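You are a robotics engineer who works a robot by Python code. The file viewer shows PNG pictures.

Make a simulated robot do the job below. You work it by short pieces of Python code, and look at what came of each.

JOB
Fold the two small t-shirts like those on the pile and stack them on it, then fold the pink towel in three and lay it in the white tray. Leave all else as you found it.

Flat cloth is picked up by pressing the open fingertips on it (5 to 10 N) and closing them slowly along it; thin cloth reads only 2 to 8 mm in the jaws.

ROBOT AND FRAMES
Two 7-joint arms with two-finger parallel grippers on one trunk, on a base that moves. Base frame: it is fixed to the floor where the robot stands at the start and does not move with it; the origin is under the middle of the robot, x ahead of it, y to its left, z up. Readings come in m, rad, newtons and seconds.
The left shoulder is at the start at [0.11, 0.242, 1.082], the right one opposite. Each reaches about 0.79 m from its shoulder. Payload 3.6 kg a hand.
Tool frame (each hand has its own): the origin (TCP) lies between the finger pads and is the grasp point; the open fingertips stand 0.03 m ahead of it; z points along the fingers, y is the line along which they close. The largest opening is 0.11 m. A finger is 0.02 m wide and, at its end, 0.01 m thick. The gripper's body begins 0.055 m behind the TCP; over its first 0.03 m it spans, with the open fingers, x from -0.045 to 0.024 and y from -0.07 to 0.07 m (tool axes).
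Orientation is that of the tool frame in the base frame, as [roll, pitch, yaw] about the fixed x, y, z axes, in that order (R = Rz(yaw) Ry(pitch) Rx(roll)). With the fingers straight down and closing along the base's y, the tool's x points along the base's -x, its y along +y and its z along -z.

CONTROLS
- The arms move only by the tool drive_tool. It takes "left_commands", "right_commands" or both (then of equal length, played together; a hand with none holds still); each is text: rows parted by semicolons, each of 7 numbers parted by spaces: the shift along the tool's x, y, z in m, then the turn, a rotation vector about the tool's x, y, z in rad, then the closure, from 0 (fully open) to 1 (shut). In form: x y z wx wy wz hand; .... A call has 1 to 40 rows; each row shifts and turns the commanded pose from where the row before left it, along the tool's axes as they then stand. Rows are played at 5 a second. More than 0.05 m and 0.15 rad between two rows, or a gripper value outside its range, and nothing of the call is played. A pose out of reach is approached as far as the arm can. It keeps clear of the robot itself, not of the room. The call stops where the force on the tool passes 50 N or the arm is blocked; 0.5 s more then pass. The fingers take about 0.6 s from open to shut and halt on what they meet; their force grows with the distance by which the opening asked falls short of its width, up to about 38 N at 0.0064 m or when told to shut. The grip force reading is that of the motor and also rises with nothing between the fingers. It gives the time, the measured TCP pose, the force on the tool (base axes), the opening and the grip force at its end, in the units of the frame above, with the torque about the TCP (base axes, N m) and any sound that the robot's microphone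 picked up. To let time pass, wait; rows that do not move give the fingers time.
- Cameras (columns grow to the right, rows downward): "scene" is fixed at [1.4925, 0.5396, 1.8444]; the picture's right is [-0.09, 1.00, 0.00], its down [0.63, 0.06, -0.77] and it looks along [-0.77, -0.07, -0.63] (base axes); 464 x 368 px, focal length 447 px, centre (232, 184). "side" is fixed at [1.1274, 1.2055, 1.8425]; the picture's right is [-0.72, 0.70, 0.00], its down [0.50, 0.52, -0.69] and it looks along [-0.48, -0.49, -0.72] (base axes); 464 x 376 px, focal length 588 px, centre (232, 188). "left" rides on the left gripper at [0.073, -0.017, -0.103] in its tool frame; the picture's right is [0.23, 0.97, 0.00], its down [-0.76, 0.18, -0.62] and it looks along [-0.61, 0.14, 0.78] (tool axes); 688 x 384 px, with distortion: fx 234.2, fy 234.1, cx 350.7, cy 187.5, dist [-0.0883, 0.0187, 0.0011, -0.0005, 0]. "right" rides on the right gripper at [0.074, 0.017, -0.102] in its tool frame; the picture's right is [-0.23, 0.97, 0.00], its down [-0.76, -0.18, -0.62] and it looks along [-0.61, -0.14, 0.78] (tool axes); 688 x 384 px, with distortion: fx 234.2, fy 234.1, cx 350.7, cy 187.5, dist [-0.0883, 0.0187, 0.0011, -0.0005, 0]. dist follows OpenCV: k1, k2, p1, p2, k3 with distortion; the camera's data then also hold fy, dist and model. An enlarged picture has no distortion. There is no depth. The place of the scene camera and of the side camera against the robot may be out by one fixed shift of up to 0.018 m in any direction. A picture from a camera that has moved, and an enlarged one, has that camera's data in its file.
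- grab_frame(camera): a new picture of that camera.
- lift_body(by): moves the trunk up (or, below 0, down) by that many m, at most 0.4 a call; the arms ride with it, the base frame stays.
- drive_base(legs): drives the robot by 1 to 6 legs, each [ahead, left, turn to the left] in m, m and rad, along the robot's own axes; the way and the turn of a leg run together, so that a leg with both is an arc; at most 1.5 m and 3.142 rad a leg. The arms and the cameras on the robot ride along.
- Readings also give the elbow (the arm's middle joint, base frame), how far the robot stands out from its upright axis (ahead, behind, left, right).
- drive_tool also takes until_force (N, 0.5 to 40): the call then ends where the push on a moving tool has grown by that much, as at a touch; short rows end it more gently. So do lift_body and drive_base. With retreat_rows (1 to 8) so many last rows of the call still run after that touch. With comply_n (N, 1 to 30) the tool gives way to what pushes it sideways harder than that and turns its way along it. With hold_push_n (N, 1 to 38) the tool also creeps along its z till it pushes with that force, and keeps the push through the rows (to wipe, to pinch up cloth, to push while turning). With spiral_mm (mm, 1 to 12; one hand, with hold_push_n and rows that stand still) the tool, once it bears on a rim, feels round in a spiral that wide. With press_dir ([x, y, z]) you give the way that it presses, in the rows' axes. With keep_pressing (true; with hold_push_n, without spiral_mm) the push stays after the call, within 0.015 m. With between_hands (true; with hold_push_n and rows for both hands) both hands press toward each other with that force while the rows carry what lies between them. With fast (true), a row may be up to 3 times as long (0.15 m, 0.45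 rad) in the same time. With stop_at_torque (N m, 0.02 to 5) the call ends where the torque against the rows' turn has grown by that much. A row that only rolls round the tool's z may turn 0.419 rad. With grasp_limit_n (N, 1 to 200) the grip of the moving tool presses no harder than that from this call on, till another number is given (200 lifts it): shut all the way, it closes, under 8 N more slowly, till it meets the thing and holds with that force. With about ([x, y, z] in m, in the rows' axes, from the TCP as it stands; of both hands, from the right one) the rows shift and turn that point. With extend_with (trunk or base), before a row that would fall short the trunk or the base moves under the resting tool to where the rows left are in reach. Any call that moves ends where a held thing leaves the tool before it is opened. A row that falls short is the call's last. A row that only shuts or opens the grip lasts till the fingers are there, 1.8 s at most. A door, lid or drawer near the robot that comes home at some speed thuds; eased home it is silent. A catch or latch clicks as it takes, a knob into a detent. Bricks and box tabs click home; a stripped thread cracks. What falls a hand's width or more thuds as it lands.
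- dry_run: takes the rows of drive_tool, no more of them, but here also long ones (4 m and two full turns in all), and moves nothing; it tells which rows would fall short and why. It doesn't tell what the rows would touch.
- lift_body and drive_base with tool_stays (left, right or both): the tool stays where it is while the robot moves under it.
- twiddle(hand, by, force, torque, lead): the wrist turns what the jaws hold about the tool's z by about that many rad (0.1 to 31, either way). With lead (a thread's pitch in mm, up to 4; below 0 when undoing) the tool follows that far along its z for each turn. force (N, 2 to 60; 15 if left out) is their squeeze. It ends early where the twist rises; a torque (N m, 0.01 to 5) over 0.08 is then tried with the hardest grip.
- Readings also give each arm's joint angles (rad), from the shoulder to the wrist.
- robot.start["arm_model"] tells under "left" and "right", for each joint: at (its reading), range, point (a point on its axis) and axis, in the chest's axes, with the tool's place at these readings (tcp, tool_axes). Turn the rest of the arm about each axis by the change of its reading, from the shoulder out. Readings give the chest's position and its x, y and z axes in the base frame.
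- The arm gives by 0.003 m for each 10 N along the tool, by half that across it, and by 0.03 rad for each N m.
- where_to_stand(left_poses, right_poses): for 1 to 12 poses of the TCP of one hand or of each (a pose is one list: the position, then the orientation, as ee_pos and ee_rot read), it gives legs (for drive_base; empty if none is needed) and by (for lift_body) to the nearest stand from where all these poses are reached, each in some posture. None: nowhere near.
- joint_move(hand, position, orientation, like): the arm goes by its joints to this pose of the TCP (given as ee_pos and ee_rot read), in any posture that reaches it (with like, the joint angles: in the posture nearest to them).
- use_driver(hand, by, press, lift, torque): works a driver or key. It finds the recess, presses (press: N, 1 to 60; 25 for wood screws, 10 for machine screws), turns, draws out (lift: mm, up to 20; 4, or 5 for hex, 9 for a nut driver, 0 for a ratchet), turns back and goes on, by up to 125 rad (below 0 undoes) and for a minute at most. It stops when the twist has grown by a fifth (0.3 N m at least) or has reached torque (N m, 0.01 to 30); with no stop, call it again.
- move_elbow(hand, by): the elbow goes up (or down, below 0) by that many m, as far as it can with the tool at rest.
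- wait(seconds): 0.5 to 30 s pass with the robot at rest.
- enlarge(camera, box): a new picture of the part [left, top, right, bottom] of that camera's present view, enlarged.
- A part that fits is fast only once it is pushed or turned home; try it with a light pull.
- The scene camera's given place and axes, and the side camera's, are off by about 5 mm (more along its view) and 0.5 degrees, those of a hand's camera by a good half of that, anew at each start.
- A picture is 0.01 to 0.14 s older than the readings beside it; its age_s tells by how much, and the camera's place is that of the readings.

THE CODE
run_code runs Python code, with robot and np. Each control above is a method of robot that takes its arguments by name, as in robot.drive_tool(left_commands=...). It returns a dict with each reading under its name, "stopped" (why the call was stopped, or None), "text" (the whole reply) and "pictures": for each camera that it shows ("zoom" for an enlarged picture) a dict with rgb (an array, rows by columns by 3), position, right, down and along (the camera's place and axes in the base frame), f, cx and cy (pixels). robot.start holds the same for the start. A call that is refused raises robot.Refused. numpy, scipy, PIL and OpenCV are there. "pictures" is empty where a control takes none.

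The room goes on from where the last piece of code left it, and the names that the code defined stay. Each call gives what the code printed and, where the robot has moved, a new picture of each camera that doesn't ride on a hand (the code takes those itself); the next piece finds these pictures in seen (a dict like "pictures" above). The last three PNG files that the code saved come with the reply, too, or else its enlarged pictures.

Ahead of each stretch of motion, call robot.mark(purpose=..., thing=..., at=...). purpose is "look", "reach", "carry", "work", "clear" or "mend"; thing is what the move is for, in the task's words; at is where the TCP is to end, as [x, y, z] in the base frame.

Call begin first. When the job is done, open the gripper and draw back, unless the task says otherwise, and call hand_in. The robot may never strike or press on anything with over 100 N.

Request:
begin()

```text
The code runs in /workdir/runs/start0.
clock: 0.0
left_ee_pos: [0.2006, 0.6763, 1.0583]
left_ee_rot: [-3.135, 0.004, -2.805]
left_wrist_force: [0.0, 0.0, 0.0]
left_wrist_torque: [0.0, 0.0, 0.0]
left_opening: 0.11
left_grasp_force: 0.1
left_joint angles: [2.079, 0.613, 1.114, 1.524, 0.443, 2.423, 0.339]
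left_elbow: [0.3391, 0.442, 1.1549]
right_ee_pos: [0.5529, -0.1104, 0.9535]
right_ee_rot: [-3.142, 0.003, 3.135]
right_wrist_force: [0.0, 0.0, 0.0]
right_wrist_torque: [0.0, 0.0, 0.0]
right_opening: 0.11
right_grasp_force: 0.1
right_joint angles: [2.358, 0.36, -2.14, 1.576, -1.48, 1.48, -2.578]
right_elbow: [0.3768, -0.328, 1.2209]
trunk travel left (down, up): [-0.2, 0.563]
robot x, y, heading: [-0.0016, 0.0023, -0.001]
stands out: [0.61, 0.3, 0.74, 0.4]
chest position: [0.0913, 0.0003, 1.0866]
chest axes: [[0.9677, 0.0, -0.2519], [0.0, 1.0, -0.0002], [0.2519, 0.0002, 0.9677]]
at 0 s; pictures: scene, side
```

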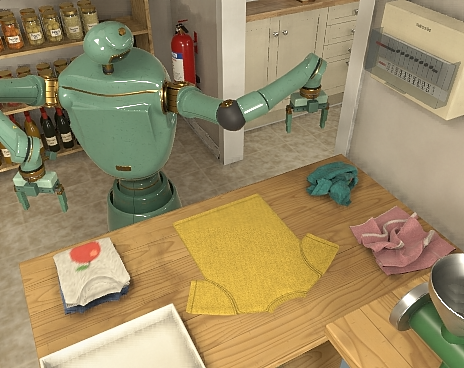

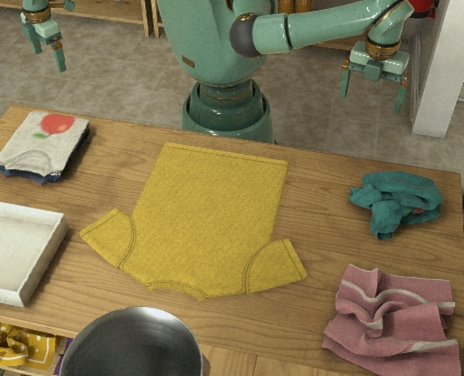

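```python
import numpy as np, cv2
from PIL import Image
print(robot.start.keys())
for k,v in robot.start['pictures'].items():
    print(k, {kk:(vv if kk!='rgb' else vv.shape) for kk,vv in v.items()})
print(robot.start['arm_model'])
r=robot.enlarge(camera='scene', box=[30,220,160,330])
print(r['text'])
print({kk:(vv if kk!='rgb' else vv.shape) for kk,vv in r['pictures']['zoom'].items()})
r=robot.enlarge(camera='side', box=[0,95,110,195])
r=robot.enlarge(camera='side', box=[320,150,464,260])
```

```text
dict_keys(['stopped', 'text', 'clock', 'left_ee_pos', 'left_ee_rot', 'left_wrist_force', 'left_wrist_torque', 'left_opening', 'left_grasp_force', 'left_joint angles', 'left_elbow', 'right_ee_pos', 'right_ee_rot', 'right_wrist_force', 'right_wrist_torque', 'right_opening', 'right_grasp_force', 'right_joint angles', 'right_elbow', 'trunk travel left (down, up)', 'robot x, y, heading', 'stands out', 'chest position', 'chest axes', 'pictures', 'arm_model'])
scene {'position': array([1.4925, 0.5396, 1.8444]), 'right': array([-0.088 ,  0.9961,  0.    ]), 'down': array([ 0.6302,  0.0557, -0.7744]), 'along': array([-0.7714, -0.0681, -0.6327]), 'f': 447.1, 'cx': 232.0, 'cy': 184.0, 'age_s': 0.018, 'rgb': (368, 464, 3)}
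right {'position': array([ 0.4786, -0.0933,  1.0555]), 'right': array([2.337e-01, 9.724e-01, 2.000e-04]), 'down': array([ 0.7579, -0.1822,  0.6264]), 'along': array([ 0.6091, -0.1463, -0.7795]), 'f': 234.2, 'cx': 350.7, 'cy': 187.5, 'fy': 234.1, 'dist': array([-0.0883,  0.0187,  0.0011, -0.0005,  0.    ]), 'model': 'radial', 'age_s': 0.017, 'rgb': (384, 688, 3)}
left {'position': array([0.1355, 0.6376, 1.1599]), 'right': array([-0.5369,  0.8437, -0.008 ]), 'down': array([0.6564, 0.4237, 0.6243]), 'along': array([ 0.5301,  0.3299, -0.7812]), 'f': 234.2, 'cx': 350.7, 'cy': 187.5, 'fy': 234.1, 'dist': array([-0.0883,  0.0187,  0.0011, -0.0005,  0.    ]), 'model': 'radial', 'age_s': 0.039, 'rgb': (384, 688, 3)}
side {'position': array([1.1274, 1.2055, 1.8425]), 'right': array([-0.7172,  0.6969,  0.    ]), 'down': array([ 0.5043,  0.519 , -0.6902]), 'along': array([-0.481 , -0.495 , -0.7236]), 'f': 588.4, 'cx': 232.0, 'cy': 188.0, 'age_s': 0.035, 'rgb': (376, 464, 3)}
{'left': {'at': [2.07886, 0.61174, 1.11422, 1.52297, 0.44314, 2.42287, 0.33859], 'range': [[-1.15192, 2.96706], [-0.40143, 2.56563], [-2.56563, 2.56563], [0.03491, 2.51327], [-2.86234, 2.86234], [-2.86234, 2.86234], [-3.00197, 3.00197]], 'point': [[0.0193, 0.1735, 0.0002], [0.0193, 0.2415, 0.0002], [0.0862, 0.2953, 0.0375], [0.2229, 0.4421, 0.1285], [0.1866, 0.528, 0.154], [0.0632, 0.6771, 0.184], [0.0774, 0.6768, 0.1309]], 'axis': [[0.0, -1.0, -0.0002], [-0.487, -0.0002, 0.8734], [-0.7149, -0.5743, -0.3988], [-0.216, -0.361, 0.9072], [0.6301, -0.7613, -0.153], [-0.1308, -0.8632, 0.4877], [-0.2574, 0.0054, 0.9663]], 'slides': [False, False, False, False, False, False, False], 'tcp': [0.1121, 0.676, 0.0004], 'tool_axes': [[-0.9122, -0.3313, -0.2411], [-0.3188, 0.9435, -0.0902], [0.2574, -0.0054, -0.9663]]}, 'right':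 {'at': [2.35759, 0.35884, -2.13925, 1.57551, -1.48039, 1.48074, -2.5775], 'range': [[-1.15192, 2.96706], [-0.40143, 2.56563], [-2.56563, 2.56563], [0.03491, 2.51327], [-2.86234, 2.86234], [-2.86234, 2.86234], [-3.00197, 3.00197]], 'point': [[0.0193, -0.1739, 0.0001], [0.0193, -0.2419, 0.0001], [0.0811, -0.2748, 0.0622], [0.2427, -0.3285, 0.2021], [0.3161, -0.2658, 0.2055], [0.4311, -0.1109, 0.1716], [0.4452, -0.1109, 0.1184]], 'axis': [[0.0, -1.0, -0.0002], [0.7085, 0.0002, -0.7057], [0.6607, -0.3513, 0.6633], [-0.4638, 0.5038, 0.7288], [0.5871, 0.7908, -0.1731], [-0.3148, 0.7347, -0.6009], [0.2561, -0.0001, -0.9667]], 'slides': [False, False, False, False, False, False, False], 'tcp': [0.4797, -0.1109, -0.0121], 'tool_axes': [[-0.9666, 0.0065, -0.2561], [0.0063, 1.0, 0.0015], [0.2561, -0.0001, -0.9667]]}}
3.35 times; it has an f, cx and cy of its own
{'position': array([1.4925, 0.5396, 1.8444]), 'right': array([-0.088 ,  0.9961,  0.    ]), 'down': array([ 0.6302,  0.0557, -0.7744]), 'along': array([-0.7714, -0.0681, -0.6327]), 'f': 1495.7, 'cx': 690.3, 'cy': -120.4, 'age_s': 0.018, 'rgb': (368, 464, 3)}
at 0 s; pictures: 002_zoom.png, 003_zoom.png, 004_zoom.png
```

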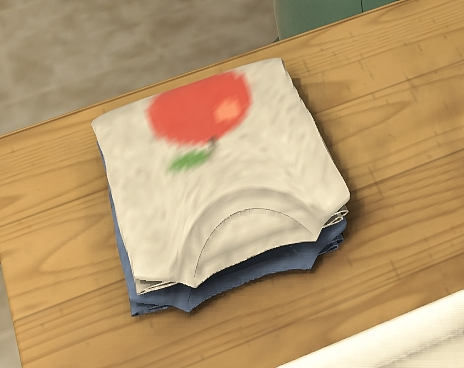

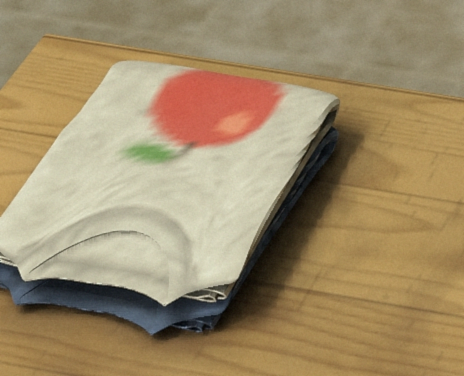

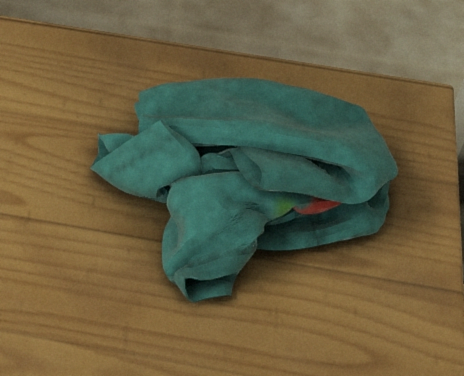

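```python
def save(im,name,s=1):
    im=Image.fromarray(im)
    if s!=1: im=im.resize((int(im.width*s),int(im.height*s)),Image.LANCZOS)
    im.save(name)
save(robot.start['pictures']['left']['rgb'],'l.png',1.5)
save(robot.start['pictures']['right']['rgb'],'r.png',1.5)
r=robot.enlarge(camera='side', box=[70,120,320,320])
save(r['pictures']['zoom']['rgb'],'z.png',2)
```

```text
at 0 s; pictures: l.png, r.png, z.png
```

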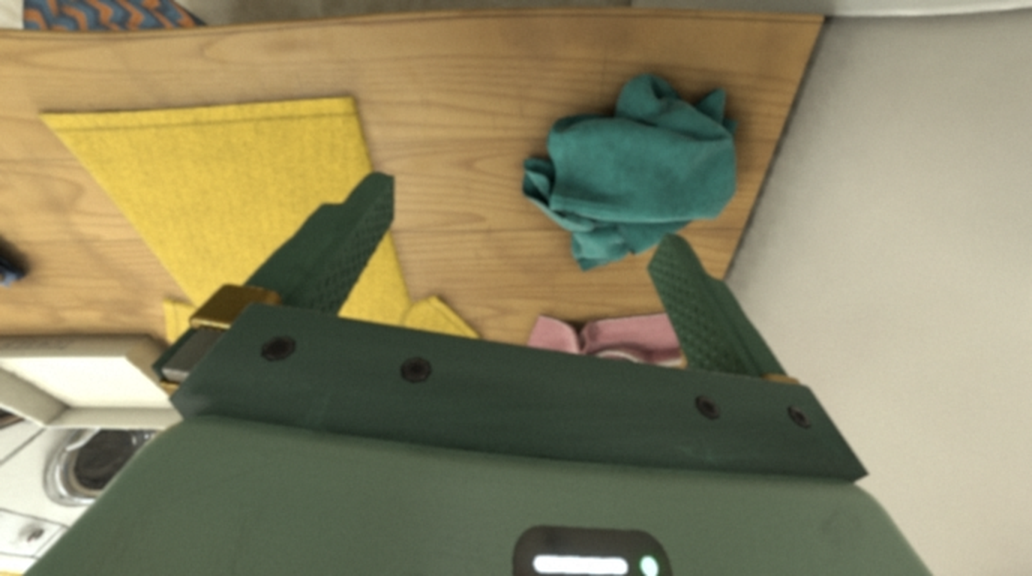

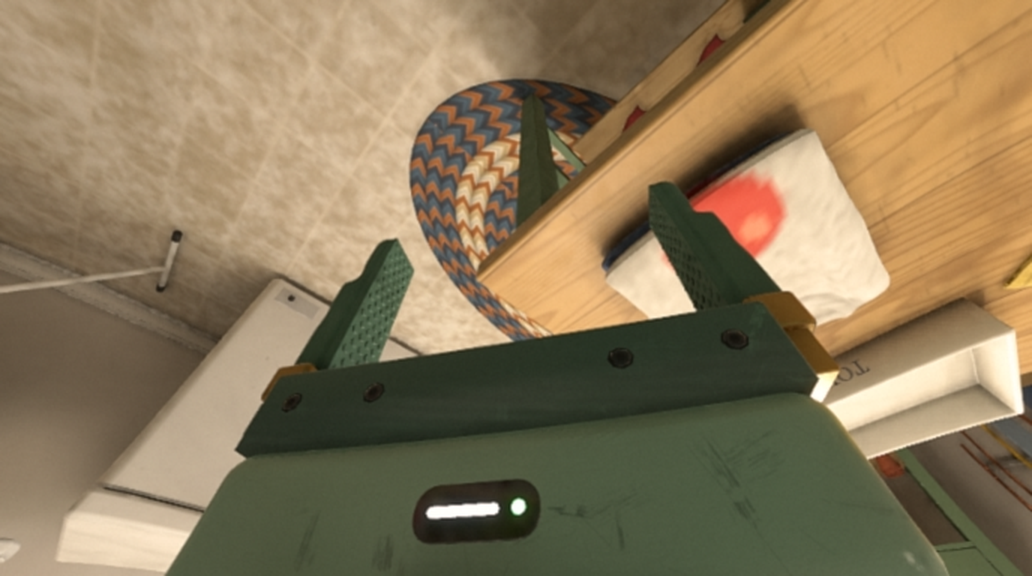

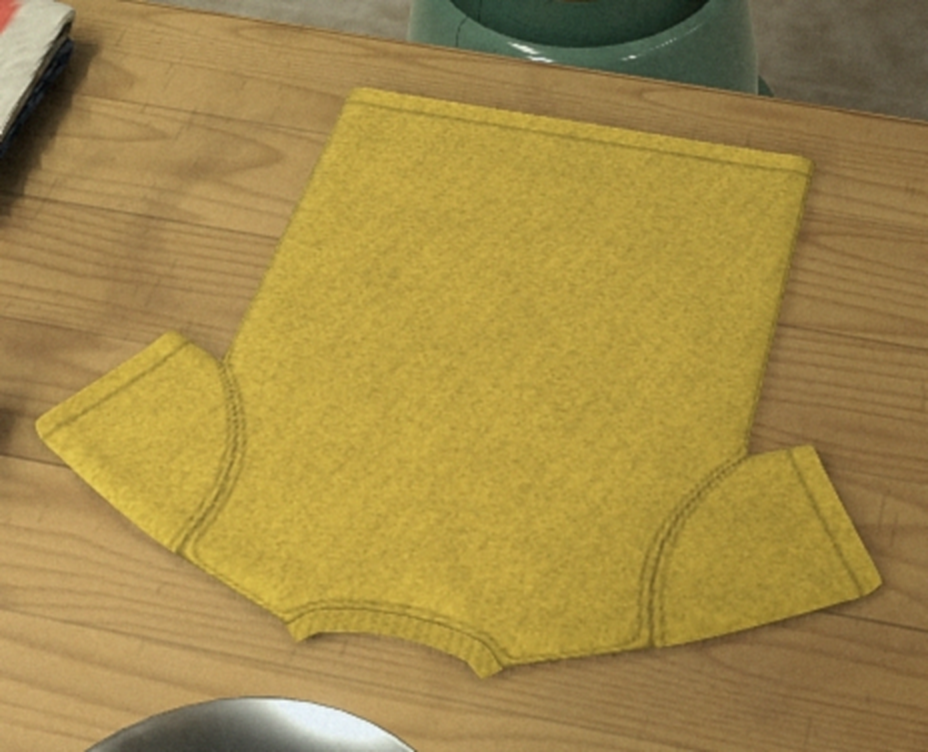

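```python
def ray(p,u,v):
    if 'dist' in p and p.get('dist') is not None:
        K=np.array([[p['f'],0,p['cx']],[0,p.get('fy',p['f']),p['cy']],[0,0,1]])
        x,y=cv2.undistortPointsIter(np.array([[[u,v]]],float),K,np.array(p['dist']),None,None,(3,50,1e-9))[0,0]
    else:
        x=(u-p['cx'])/p['f']; y=(v-p['cy'])/p['f']
    d=np.array(p['along'])+x*np.array(p['right'])+y*np.array(p['down'])
    return np.array(p['position']), d/np.linalg.norm(d)
def onz(p,u,v,z):
    o,d=ray(p,u,v); return o+d*(z-o[2])/d[2]
def tri(*obs):
    A=np.zeros((3,3));b=np.zeros(3);rs=[]
    for p,u,v in obs:
        o,d=ray(p,u,v);M=np.eye(3)-np.outer(d,d);A+=M;b+=M@o;rs.append((o,M))
    X=np.linalg.solve(A,b)
    return X,[round(float(np.linalg.norm(M@(X-o))),4) for o,M in rs]
def proj(p,X):
    X=np.asarray(X,float);D=X-np.array(p['position'])
    z=D@np.array(p['along']);x=D@np.array(p['right'])/z;y=D@np.array(p['down'])/z
    if 'dist' in p and p.get('dist') is not None:
        k1,k2,p1,p2,k3=p['dist'];r2=x*x+y*y;c=1+k1*r2+k2*r2*r2
        x,y=x*c+2*p1*x*y+p2*(r2+2*x*x), y*c+p1*(r2+2*y*y)+2*p2*x*y
        bad=(r2>4)|(z<0.01)
        x=np.where(bad,-1e3,x)
    return np.stack([p['cx']+p['f']*x,p['cy']+p.get('fy',p['f'])*y],-1)
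S=robot.start['pictures']; sc=S['scene']; sd=S['side']; L0=S['left']; R0=S['right']
def sdz(u,v): # pixel in z.png -> side
    z=r['pictures']['zoom']; return (z,u/2,v/2)
pts={'hemR':((174,224),(355,88),(40,114)),'hemL':((258.5,194),(812,161),(352,97)),'slvR_out':((186.5,312),(37,427),None),'slvL_out':((339,246),(882,584),None)}
for k,(a,b,c) in pts.items():
    print(k,tri((sc,*a),sdz(*b)))
    if c: print('  with left',tri((sc,*a),(L0,c[0]/1.5,c[1]/1.5)),tri(sdz(*b),(L0,c[0]/1.5,c[1]/1.5)))
print(tri((sc,20,265),(sd,10.5,105),(R0,478/1.5,272/1.5)))
print(tri((sc,343,154),(sd,461,174),(L0,824/1.5,16/1.5)))
```

```text
hemR (array([0.44671605, 0.25357215, 0.802265  ]), [0.0009, 0.0009])
  with left (array([0.45565637, 0.25660426, 0.80939528]), [0.0006, 0.0006]) (array([0.45231341, 0.26164209, 0.81268708]), [0.0004, 0.0004])
hemL (array([0.26566428, 0.52699261, 0.79869923]), [0.0001, 0.0001])
  with left (array([0.27626198, 0.52866846, 0.80700604]), [0.0016, 0.0016]) (array([0.27469611, 0.53259343, 0.80988523]), [0.0014, 0.0014])
slvR_out (array([0.78202391, 0.35246549, 0.79931207]), [0.0013, 0.0013])
slvL_out (array([0.49833241, 0.79124939, 0.79934481]), [0.0011, 0.0011])
(array([ 0.6577125 , -0.18051688,  0.7975556 ]), [0.0016, 0.0011, 0.0019])
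(array([-0.01296478,  0.85476028,  0.79589621]), [0.0021, 0.0023, 0.0043])
at 0 s; pictures: none, as the robot has not moved
```

```python
TH=np.radians(33.0)
A=np.array([np.cos(TH),np.sin(TH),0]);B=np.array([-np.sin(TH),np.cos(TH),0]);Z=np.array([0,0,1.])
def W(a,b,z): return a*A+b*B+z*Z
def T(X): X=np.asarray(X);return np.array([X@A,X@B,X[2]])
from PIL import ImageDraw
def topmap(p,a0,a1,b0,b1,z=0.80,res=1000,grid=0.05,name=None,marks=()):
    # robot's view: up = +a, left = +b
    aa=np.arange(a1,a0,-1/res);bb=np.arange(b1,b0,-1/res)
    Bm,Am=np.meshgrid(bb,aa)
    X=Am[...,None]*A+Bm[...,None]*B+z*Z
    uv=proj(p,X).astype(np.float32)
    im=cv2.remap(p['rgb'],uv[...,0],uv[...,1],cv2.INTER_CUBIC)
    if name is None: return im
    return annotate(im,a0,a1,b0,b1,res,grid,name,marks)
def annotate(im,a0,a1,b0,b1,res,grid,name,marks=()):
    I=Image.fromarray(im).convert('RGBA');O=Image.new('RGBA',I.size,(0,0,0,0));d=ImageDraw.Draw(O)
    if grid:
        for a in np.arange(np.ceil(a0/grid)*grid,a1,grid):
            y=(a1-a)*res;d.line([(0,y),(I.width,y)],fill=(0,0,255,60));d.text((2,y-11),'%.2f'%a,fill=(0,0,200,255))
        for b in np.arange(np.ceil(b0/grid)*grid,b1,grid):
            x=(b1-b)*res;d.line([(x,0),(x,I.height)],fill=(0,0,255,60));d.text((x+2,2),'%.2f'%b,fill=(0,0,200,255))
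    for m in marks:
        x=(b1-m[1])*res;y=(a1-m[0])*res;d.ellipse([x-4,y-4,x+4,y+4],outline=(255,0,255,255),width=2)
    I=Image.alpha_composite(I,O).convert('RGB');I.save(name);return np.array(I)
topmap(sc,0.35,1.3,-0.65,0.85,res=800,name='m1.png');topmap(sd,0.35,1.3,-0.65,0.85,res=800,name='m2.png');
```

```text
at 0 s; pictures: m1.png, m2.png
```

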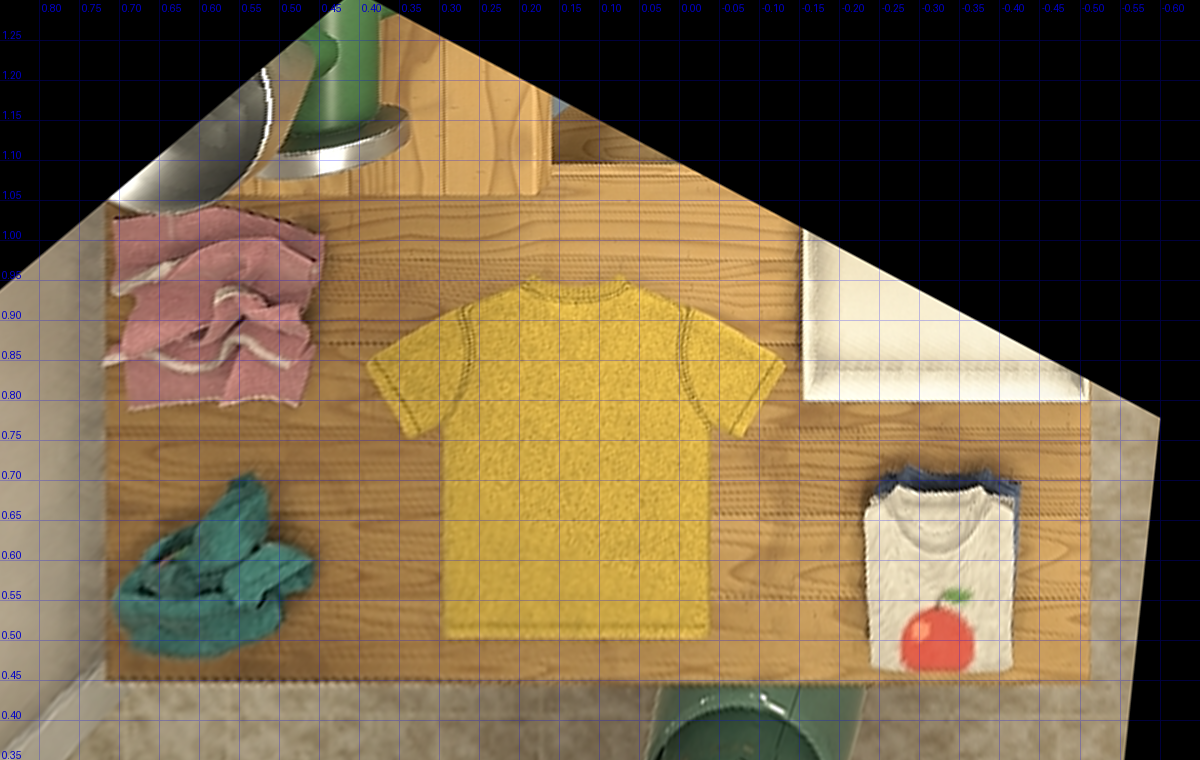

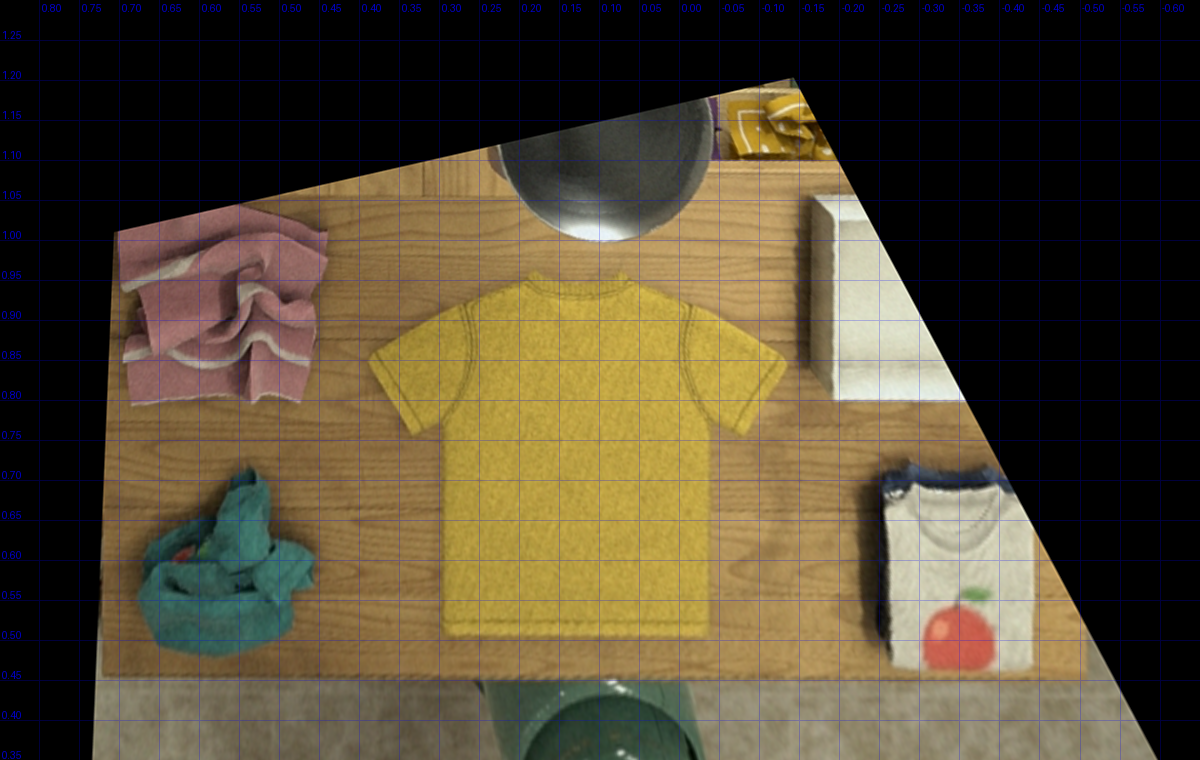

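```python
def zoom(cam,box):
    return robot.enlarge(camera=cam,box=[int(x) for x in box])['pictures']['zoom']
z1=zoom('scene',[55,258,137,322]);save(z1['rgb'],'a.png',2)
z2=zoom('side',[20,125,98,188]);save(z2['rgb'],'b.png',2)
z3=zoom('scene',[340,195,464,290]);save(z3['rgb'],'c.png',2)
```

```text
at 0 s; pictures: a.png, b.png, c.png
```

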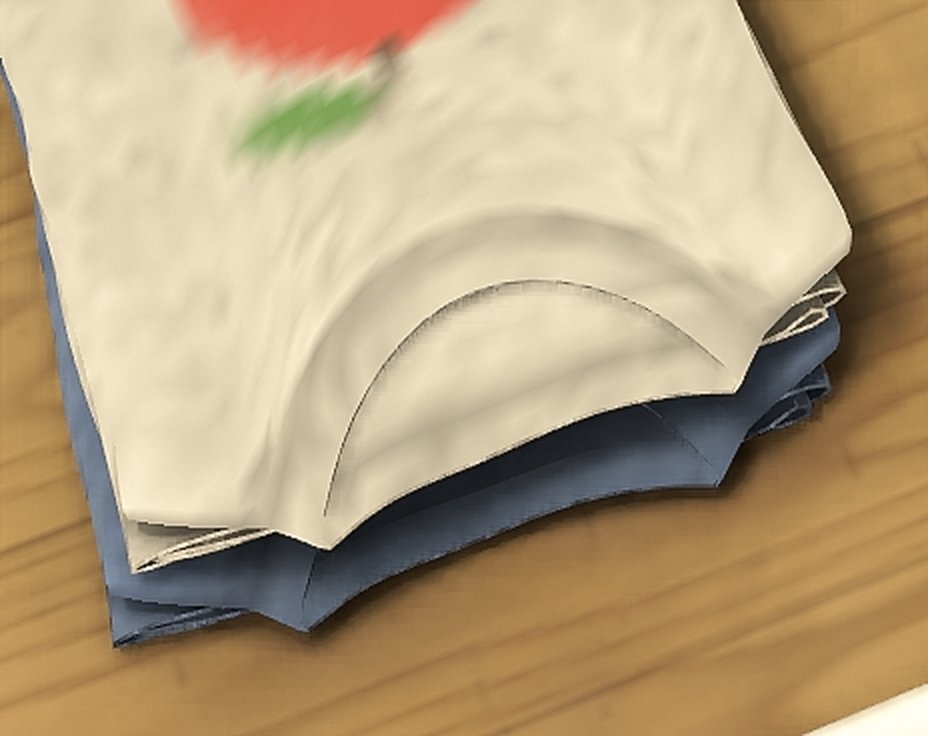

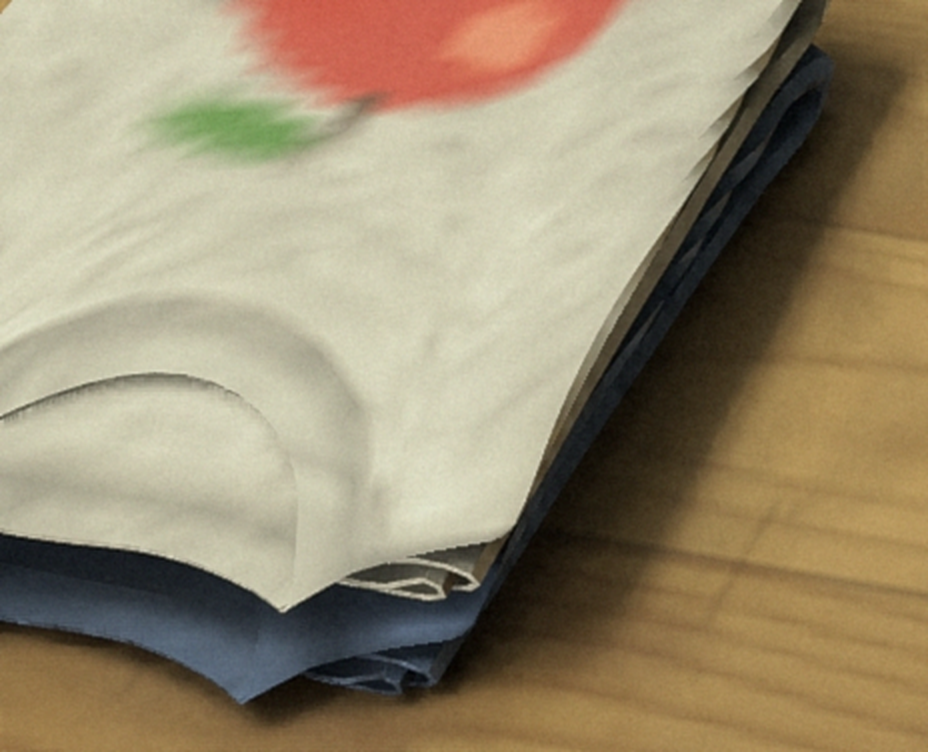

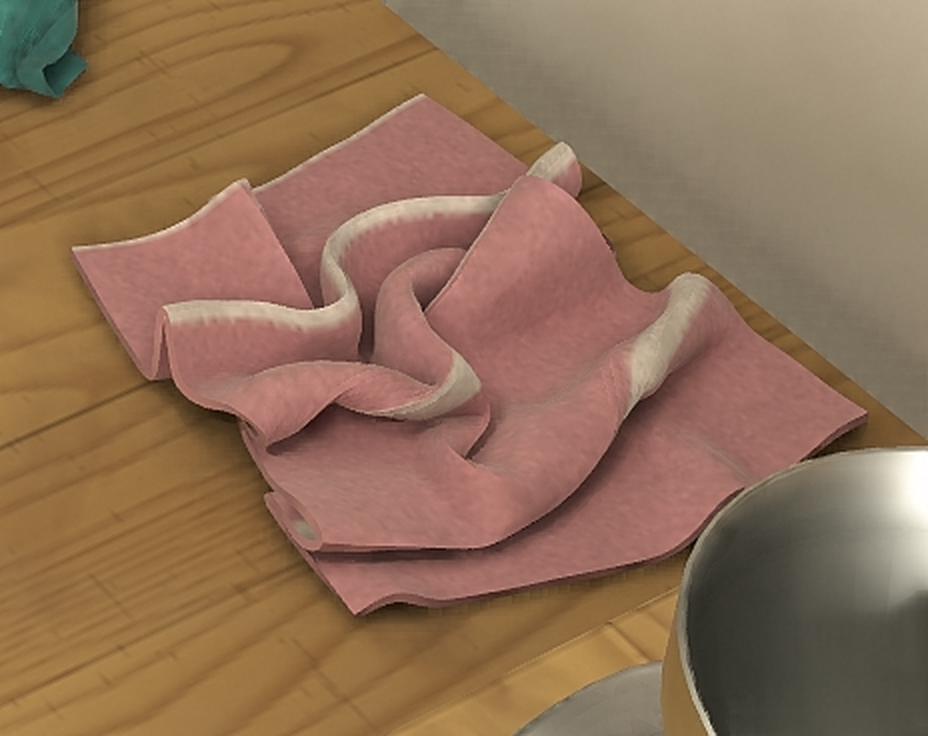

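```python
from scipy.spatial.transform import Rotation as Rot
np.set_printoptions(precision=4,suppress=True)
print('collar tip white (left)',T(tri((z1,738/2,390/2),(z2,284/2,610/2))[0]))
print('collar tip blue (left)',T(tri((z1,718/2,487/2),(z2,243/2,703/2))[0]))
print('shoulder white',T(tri((z1,850/2,250/2),(z2,515/2,525/2))[0]))
print('blue bottom',T(tri((z1,828/2,392/2),(z2,433/2,686/2))[0]))
def Rt(yaw=0,tb=0,ta=0):
    # fingers down, closing along table b, turned by yaw(deg) about z; then fingers lean toward +b by tb, toward +a by ta (deg)
    R=np.stack([-A,B,-Z],1)
    R=Rot.from_rotvec(Z*np.radians(yaw)).as_matrix()@R
    R=Rot.from_rotvec(-B*np.radians(ta)).as_matrix()@R
    R=Rot.from_rotvec(A*np.radians(tb)).as_matrix()@R
    return R
def pose6(p,R): return [float(x) for x in list(p)+list(Rot.from_matrix(R).as_euler('xyz'))]
lp=[pose6(W(0.84,0.36,0.83),Rt()),pose6(W(0.84,0.07,0.85),Rt()),pose6(W(0.52,-0.02,0.83),Rt()),pose6(W(0.52,0.11,0.83),Rt()),pose6(W(0.91,0.2,0.83),Rt())]
rp=[pose6(W(0.84,-0.10,0.83),Rt()),pose6(W(0.84,0.19,0.85),Rt()),pose6(W(0.52,0.28,0.83),Rt()),pose6(W(0.52,0.15,0.83),Rt()),pose6(W(0.91,0.06,0.83),Rt())]
print(robot.where_to_stand(left_poses=lp,right_poses=rp))
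print(robot.where_to_stand(left_poses=lp[:2],right_poses=rp[2:4]))
z=zoom('scene',[80,60,230,250]);save(z['rgb'],'a.png',2)
z=zoom('side',[130,0,330,160]);save(z['rgb'],'b.png',2)
z=zoom('right',[260,0,520,240]);save(z['rgb'],'c.png',1.5)
```

```text
collar tip white (left) [ 0.7198 -0.2729  0.8274]
collar tip blue (left) [ 0.7275 -0.284   0.8051]
shoulder white [ 0.6905 -0.2352  0.8295]
blue bottom [ 0.7097 -0.2508  0.8006]
{'stopped': None, 'text': 'legs: None\nby: None', 'legs': None, 'by': None, 'pictures': {}}
{'stopped': None, 'text': 'legs: [[-0.075, 0.525, 0.0], [0.0, 0.0, -0.524]]\nby: -0.1', 'legs': [[-0.075, 0.525, 0.0], [0.0, 0.0, -0.524]], 'by': -0.1, 'pictures': {}}
at 0 s; pictures: scene, side, a.png, b.png, c.png
```

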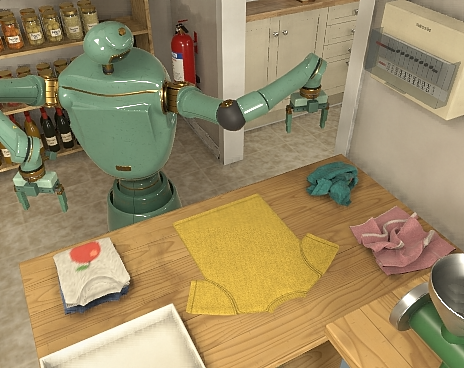

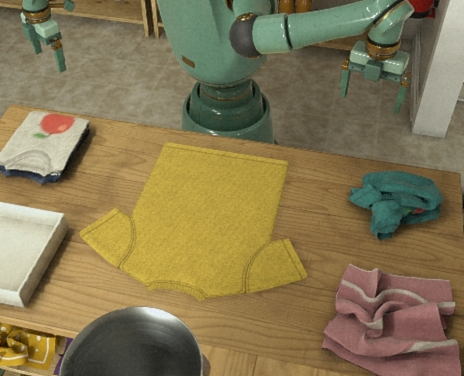

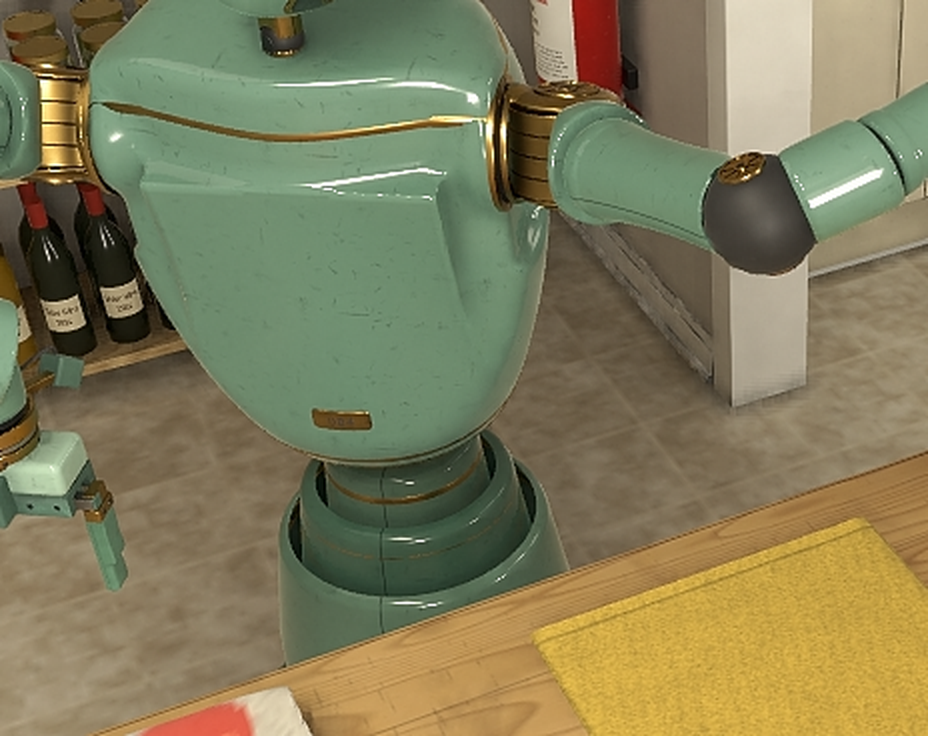

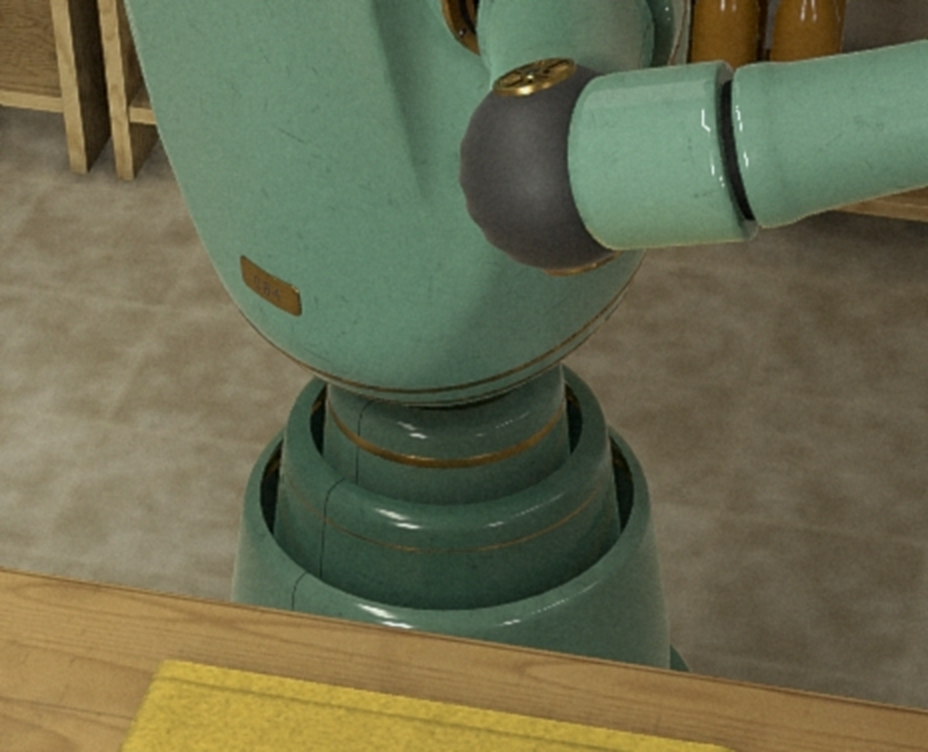

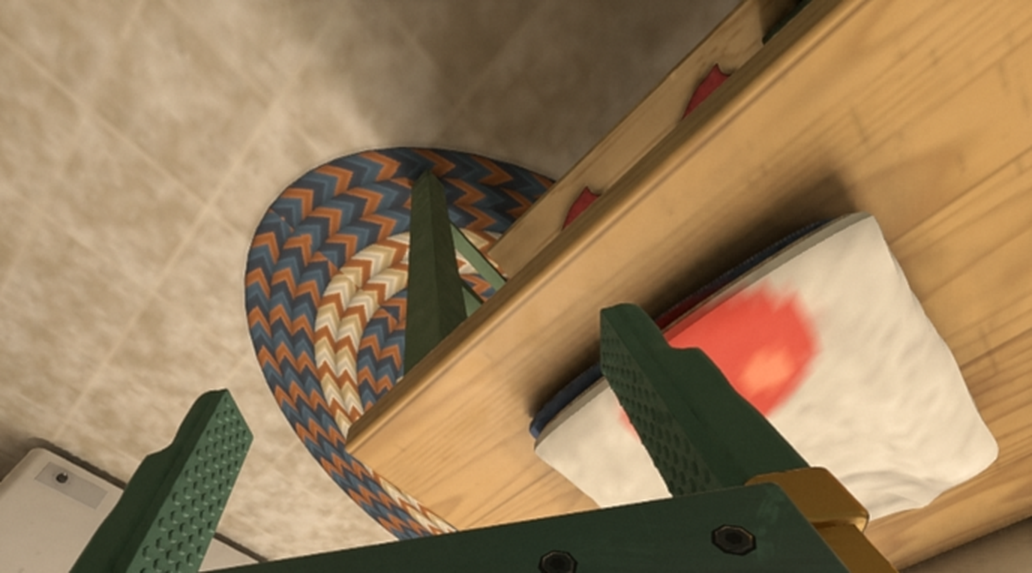

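```python
from scipy.optimize import least_squares
AM=robot.start['arm_model']
def rodr(ax,th):
    K=np.array([[0,-ax[2],ax[1]],[ax[2],0,-ax[0]],[-ax[1],ax[0],0]]);return np.eye(3)+np.sin(th)*K+(1-np.cos(th))*K@K
MD={}
for h in ('left','right'):
    m=AM[h];ax=np.array(m['axis']);ax/=np.linalg.norm(ax,axis=1)[:,None]
    Rt0=np.array(m['tool_axes']).T;u,s,vt=np.linalg.svd(Rt0)
    MD[h]=dict(at=np.array(m['at']),pt=np.array(m['point']),ax=ax,tcp=np.array(m['tcp']),R=u@vt,rng=np.array(m['range']))
def fk(h,q,full=False):
    m=MD[h];R=np.eye(3);t=np.zeros(3);P=[];AX=[]
    for i in range(7):
        P.append(R@m['pt'][i]+t);AX.append(R@m['ax'][i])
        Ri=rodr(m['ax'][i],q[i]-m['at'][i]);t=R@(m['pt'][i]-Ri@m['pt'][i])+t;R=R@Ri
    p=R@m['tcp']+t;Ro=R@m['R']
    return (p,Ro,np.array(P),np.array(AX)) if full else (p,Ro)
st=robot.start
Cp=np.array(st['chest position']);CR=np.array(st['chest axes']).T
for h in MD:
    p,R=fk(h,st[h+'_joint angles']);print(Cp+CR@p,Rot.from_matrix(CR@R).as_euler('xyz'),st[h+'_ee_pos'])
    for q in ([0,0,0,0,0,0,0],):
        p,R,P,AX=fk(h,np.array(q,float),True);print(P,AX,p,R)
X=tri((sc,123.5,168),(sd,188.5,63))[0];print('badge',X,CR.T@(X-Cp))
```

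```text
[0.1991 0.6763 1.0585] [-3.1341  0.0038 -2.8012] [0.2006, 0.6763, 1.0583]
[[ 0.0193  0.1735  0.0002]
 [ 0.0193  0.2415  0.0002]
 [ 0.0193  0.2416 -0.0934]
 [ 0.0486  0.2416 -0.3117]
 [ 0.0195  0.2417 -0.4039]
 [ 0.0196  0.2417 -0.5997]
 [ 0.0197  0.2418 -0.6547]] [[ 0.     -1.     -0.0002]
 [ 1.     -0.      0.0006]
 [-0.0006 -0.0003  1.    ]
 [ 0.0001 -1.     -0.0004]
 [-0.0007 -0.0003  1.    ]
 [-0.0002 -0.8661  0.4998]
 [-0.0006 -0.0005  1.    ]] [ 0.0197  0.2418 -0.7897] [[-1.     -0.0001  0.0006]
 [-0.0001  1.      0.0005]
 [-0.0006  0.0005 -1.    ]]
[ 0.5525 -0.1111  0.9541] [3.1415 0.0045 3.1349] [0.5529, -0.1104, 0.9535]
[[ 0.0193 -0.1739  0.0001]
 [ 0.0193 -0.2419  0.0001]
 [ 0.0194 -0.2419 -0.0935]
 [ 0.0488 -0.2418 -0.3119]
 [ 0.0197 -0.2418 -0.404 ]
 [ 0.0198 -0.2418 -0.5999]
 [ 0.0198 -0.2418 -0.655 ]] [[ 0.     -1.     -0.0002]
 [-1.      0.0001 -0.0006]
 [ 0.0006  0.0002 -1.    ]
 [-0.0002 -1.     -0.0002]
 [ 0.0007  0.0002 -1.    ]
 [ 0.0001 -0.8658 -0.5004]
 [ 0.0007  0.0003 -1.    ]] [ 0.0199 -0.2417 -0.7899] [[-1.      0.0002  0.0007]
 [ 0.0002  1.      0.0002]
 [-0.0007  0.0002 -1.    ]]
badge [ 0.1392 -0.0063  0.7811] [ 0.1233 -0.0066 -0.2836]
at 0 s; pictures: none, as the robot has not moved
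```

```python
def getpose(st,h): return np.array(st[h+'_ee_pos'],float),Rot.from_euler('xyz',st[h+'_ee_rot']).as_matrix()
def row(p0,R0,p1,R1,c):
    return list(R0.T@(p1-p0))+list(Rot.from_matrix(R0.T@R1).as_rotvec())+[c]
def fmt(rows): return '; '.join(' '.join('%.5f'%x for x in r) for r in rows)
p0,R0_=getpose(robot.start,'right')
for x in (0.68,0.72,0.76,0.80,0.85,0.9,0.95):
    r_=robot.dry_run(right_commands=fmt([row(p0,R0_,np.array([x,-0.24,0.83]),R0_,0)]))
    print(x,r_['text'])
for x,y in ((0.40,0.0),(0.33,0.0),(0.28,0),(0.40,0.15),(0.33,0.15)):
    r_=robot.dry_run(right_commands=fmt([row(p0,R0_,np.array([x,y,0.83]),R0_,0)]))
    print(x,y,r_['text'])
print(r_.keys())
```

```text
0.68 right hand would fall short: row 1 (row 1: joint 7 at its end (1 is at the shoulder); short by 0.04 m and 0.0 rad; another posture of the arm reaches the last pose; with extend_with the robot looks for a place from which the rows are in reach)
0.72 right hand would fall short: row 1 (row 1: joint 7 at its end (1 is at the shoulder); short by 0.088 m and 0.0 rad; the last pose is in reach with the trunk moved by -0.15 m; with extend_with the robot looks for a place from which the rows are in reach)
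0.76 right hand would fall short: row 1 (row 1: joint 7 at its end (1 is at the shoulder); short by 0.129 m and 0.0 rad; the last pose is in reach with the trunk moved by -0.15 m; with extend_with the robot looks for a place from which the rows are in reach)
0.8 right hand would fall short: row 1 (row 1: joint 7 at its end (1 is at the shoulder); short by 0.17 m and 0.0 rad; no clear posture reaches the last pose from here; it does with the base 0.1 m ahead and 0.0 to the left and the trunk moved by -0.15; with extend_with the robot looks for a place from which the rows are in reach)
0.85 right hand would fall short: row 1 (row 1: joint 7 at its end (1 is at the shoulder); short by 0.22 m and 0.0 rad; no clear posture reaches the last pose from here; it does with the base 0.2 m ahead and 0.0 to the left; with extend_with the robot looks for a place from which the rows are in reach)
0.9 right hand would fall short: row 1 (row 1: joint 7 at its end (1 is at the shoulder); short by 0.269 m and 0.0 rad; no clear posture reaches the last pose from here; it does with the base 0.2 m ahead and 0.0 to the left and the trunk moved by -0.15; with extend_with the robot looks for a place from which the rows are in reach)
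0.95 right hand would fall short: row 1 (row 1: joint 7 at its end (1 is at the shoulder); short by 0.318 m and 0.0 rad; no clear posture reaches the last pose from here; it does with the base 0.3 m ahead and 0.0 to the left; with extend_with the robot looks for a place from which the rows are in reach)
0.4 0.0 every row is in reach
0.33 0.0 every row is in reach
0.28 0 right hand would fall short: row 1 (row 1: the arm would meet the robot's body; short by 0.063 m and 0.0 rad; the last pose is in reach with the trunk moved by 0.1 m; with extend_with the robot looks for a place from which the rows are in reach)
0.4 0.15 every row is in reach
0.33 0.15 every row is in reach
dict_keys(['stopped', 'text', 'every row is in reach', 'pictures'])
at 0 s; pictures: scene, side
```

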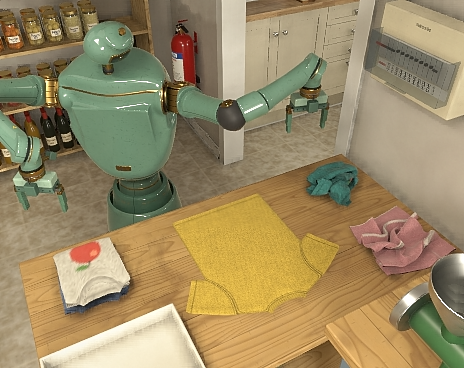

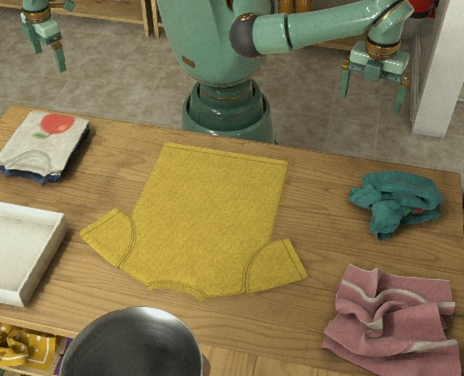

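```python
a=topmap(R0,-0.4,1.0,-1.2,0.9,z=0.0,res=500,grid=0.1,name='m1.png')
b=topmap(L0,-0.4,1.0,-0.9,1.2,z=0.0,res=500,grid=0.1,name='m2.png')
zb=zoom('side',[240,90,310,150]);save(zb['rgb'],'a.png',1.5)
zr=zoom('right',[260,0,520,240])
for z_ in (0,0.1,0.2,0.3,0.4,0.5):
    print(z_,'shelf edge',T(onz(zr,490/1.5,248/1.5,z_)),T(onz(zr,745/1.5,2/1.5,z_)),'leg',T(onz(zr,430/1.5,175/1.5,z_)),'base peek',onz(sd,130+690/2*200/464,668/2*160/376,z_))
```

```text
0 shelf edge [ 0.6777 -0.4747 -0.    ] [0.6859 0.0426 0.    ] leg [ 0.4995 -0.4639  0.    ] base peek [-0.4605 -0.1153  0.    ]
0.1 shelf edge [ 0.6467 -0.4618  0.1   ] [0.6541 0.0065 0.1   ] leg [ 0.4854 -0.4521  0.1   ] base peek [-0.3743 -0.0436  0.1   ]
0.2 shelf edge [ 0.6157 -0.449   0.2   ] [ 0.6224 -0.0297  0.2   ] leg [ 0.4713 -0.4402  0.2   ] base peek [-0.2882  0.0281  0.2   ]
0.3 shelf edge [ 0.5847 -0.4361  0.3   ] [ 0.5906 -0.0658  0.3   ] leg [ 0.4572 -0.4284  0.3   ] base peek [-0.202   0.0998  0.3   ]
0.4 shelf edge [ 0.5537 -0.4232  0.4   ] [ 0.5588 -0.102   0.4   ] leg [ 0.4431 -0.4165  0.4   ] base peek [-0.1158  0.1714  0.4   ]
0.5 shelf edge [ 0.5227 -0.4104  0.5   ] [ 0.5271 -0.1381  0.5   ] leg [ 0.429  -0.4047  0.5   ] base peek [-0.0296  0.2431  0.5   ]
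at 0 s; pictures: m1.png, m2.png, a.png
```

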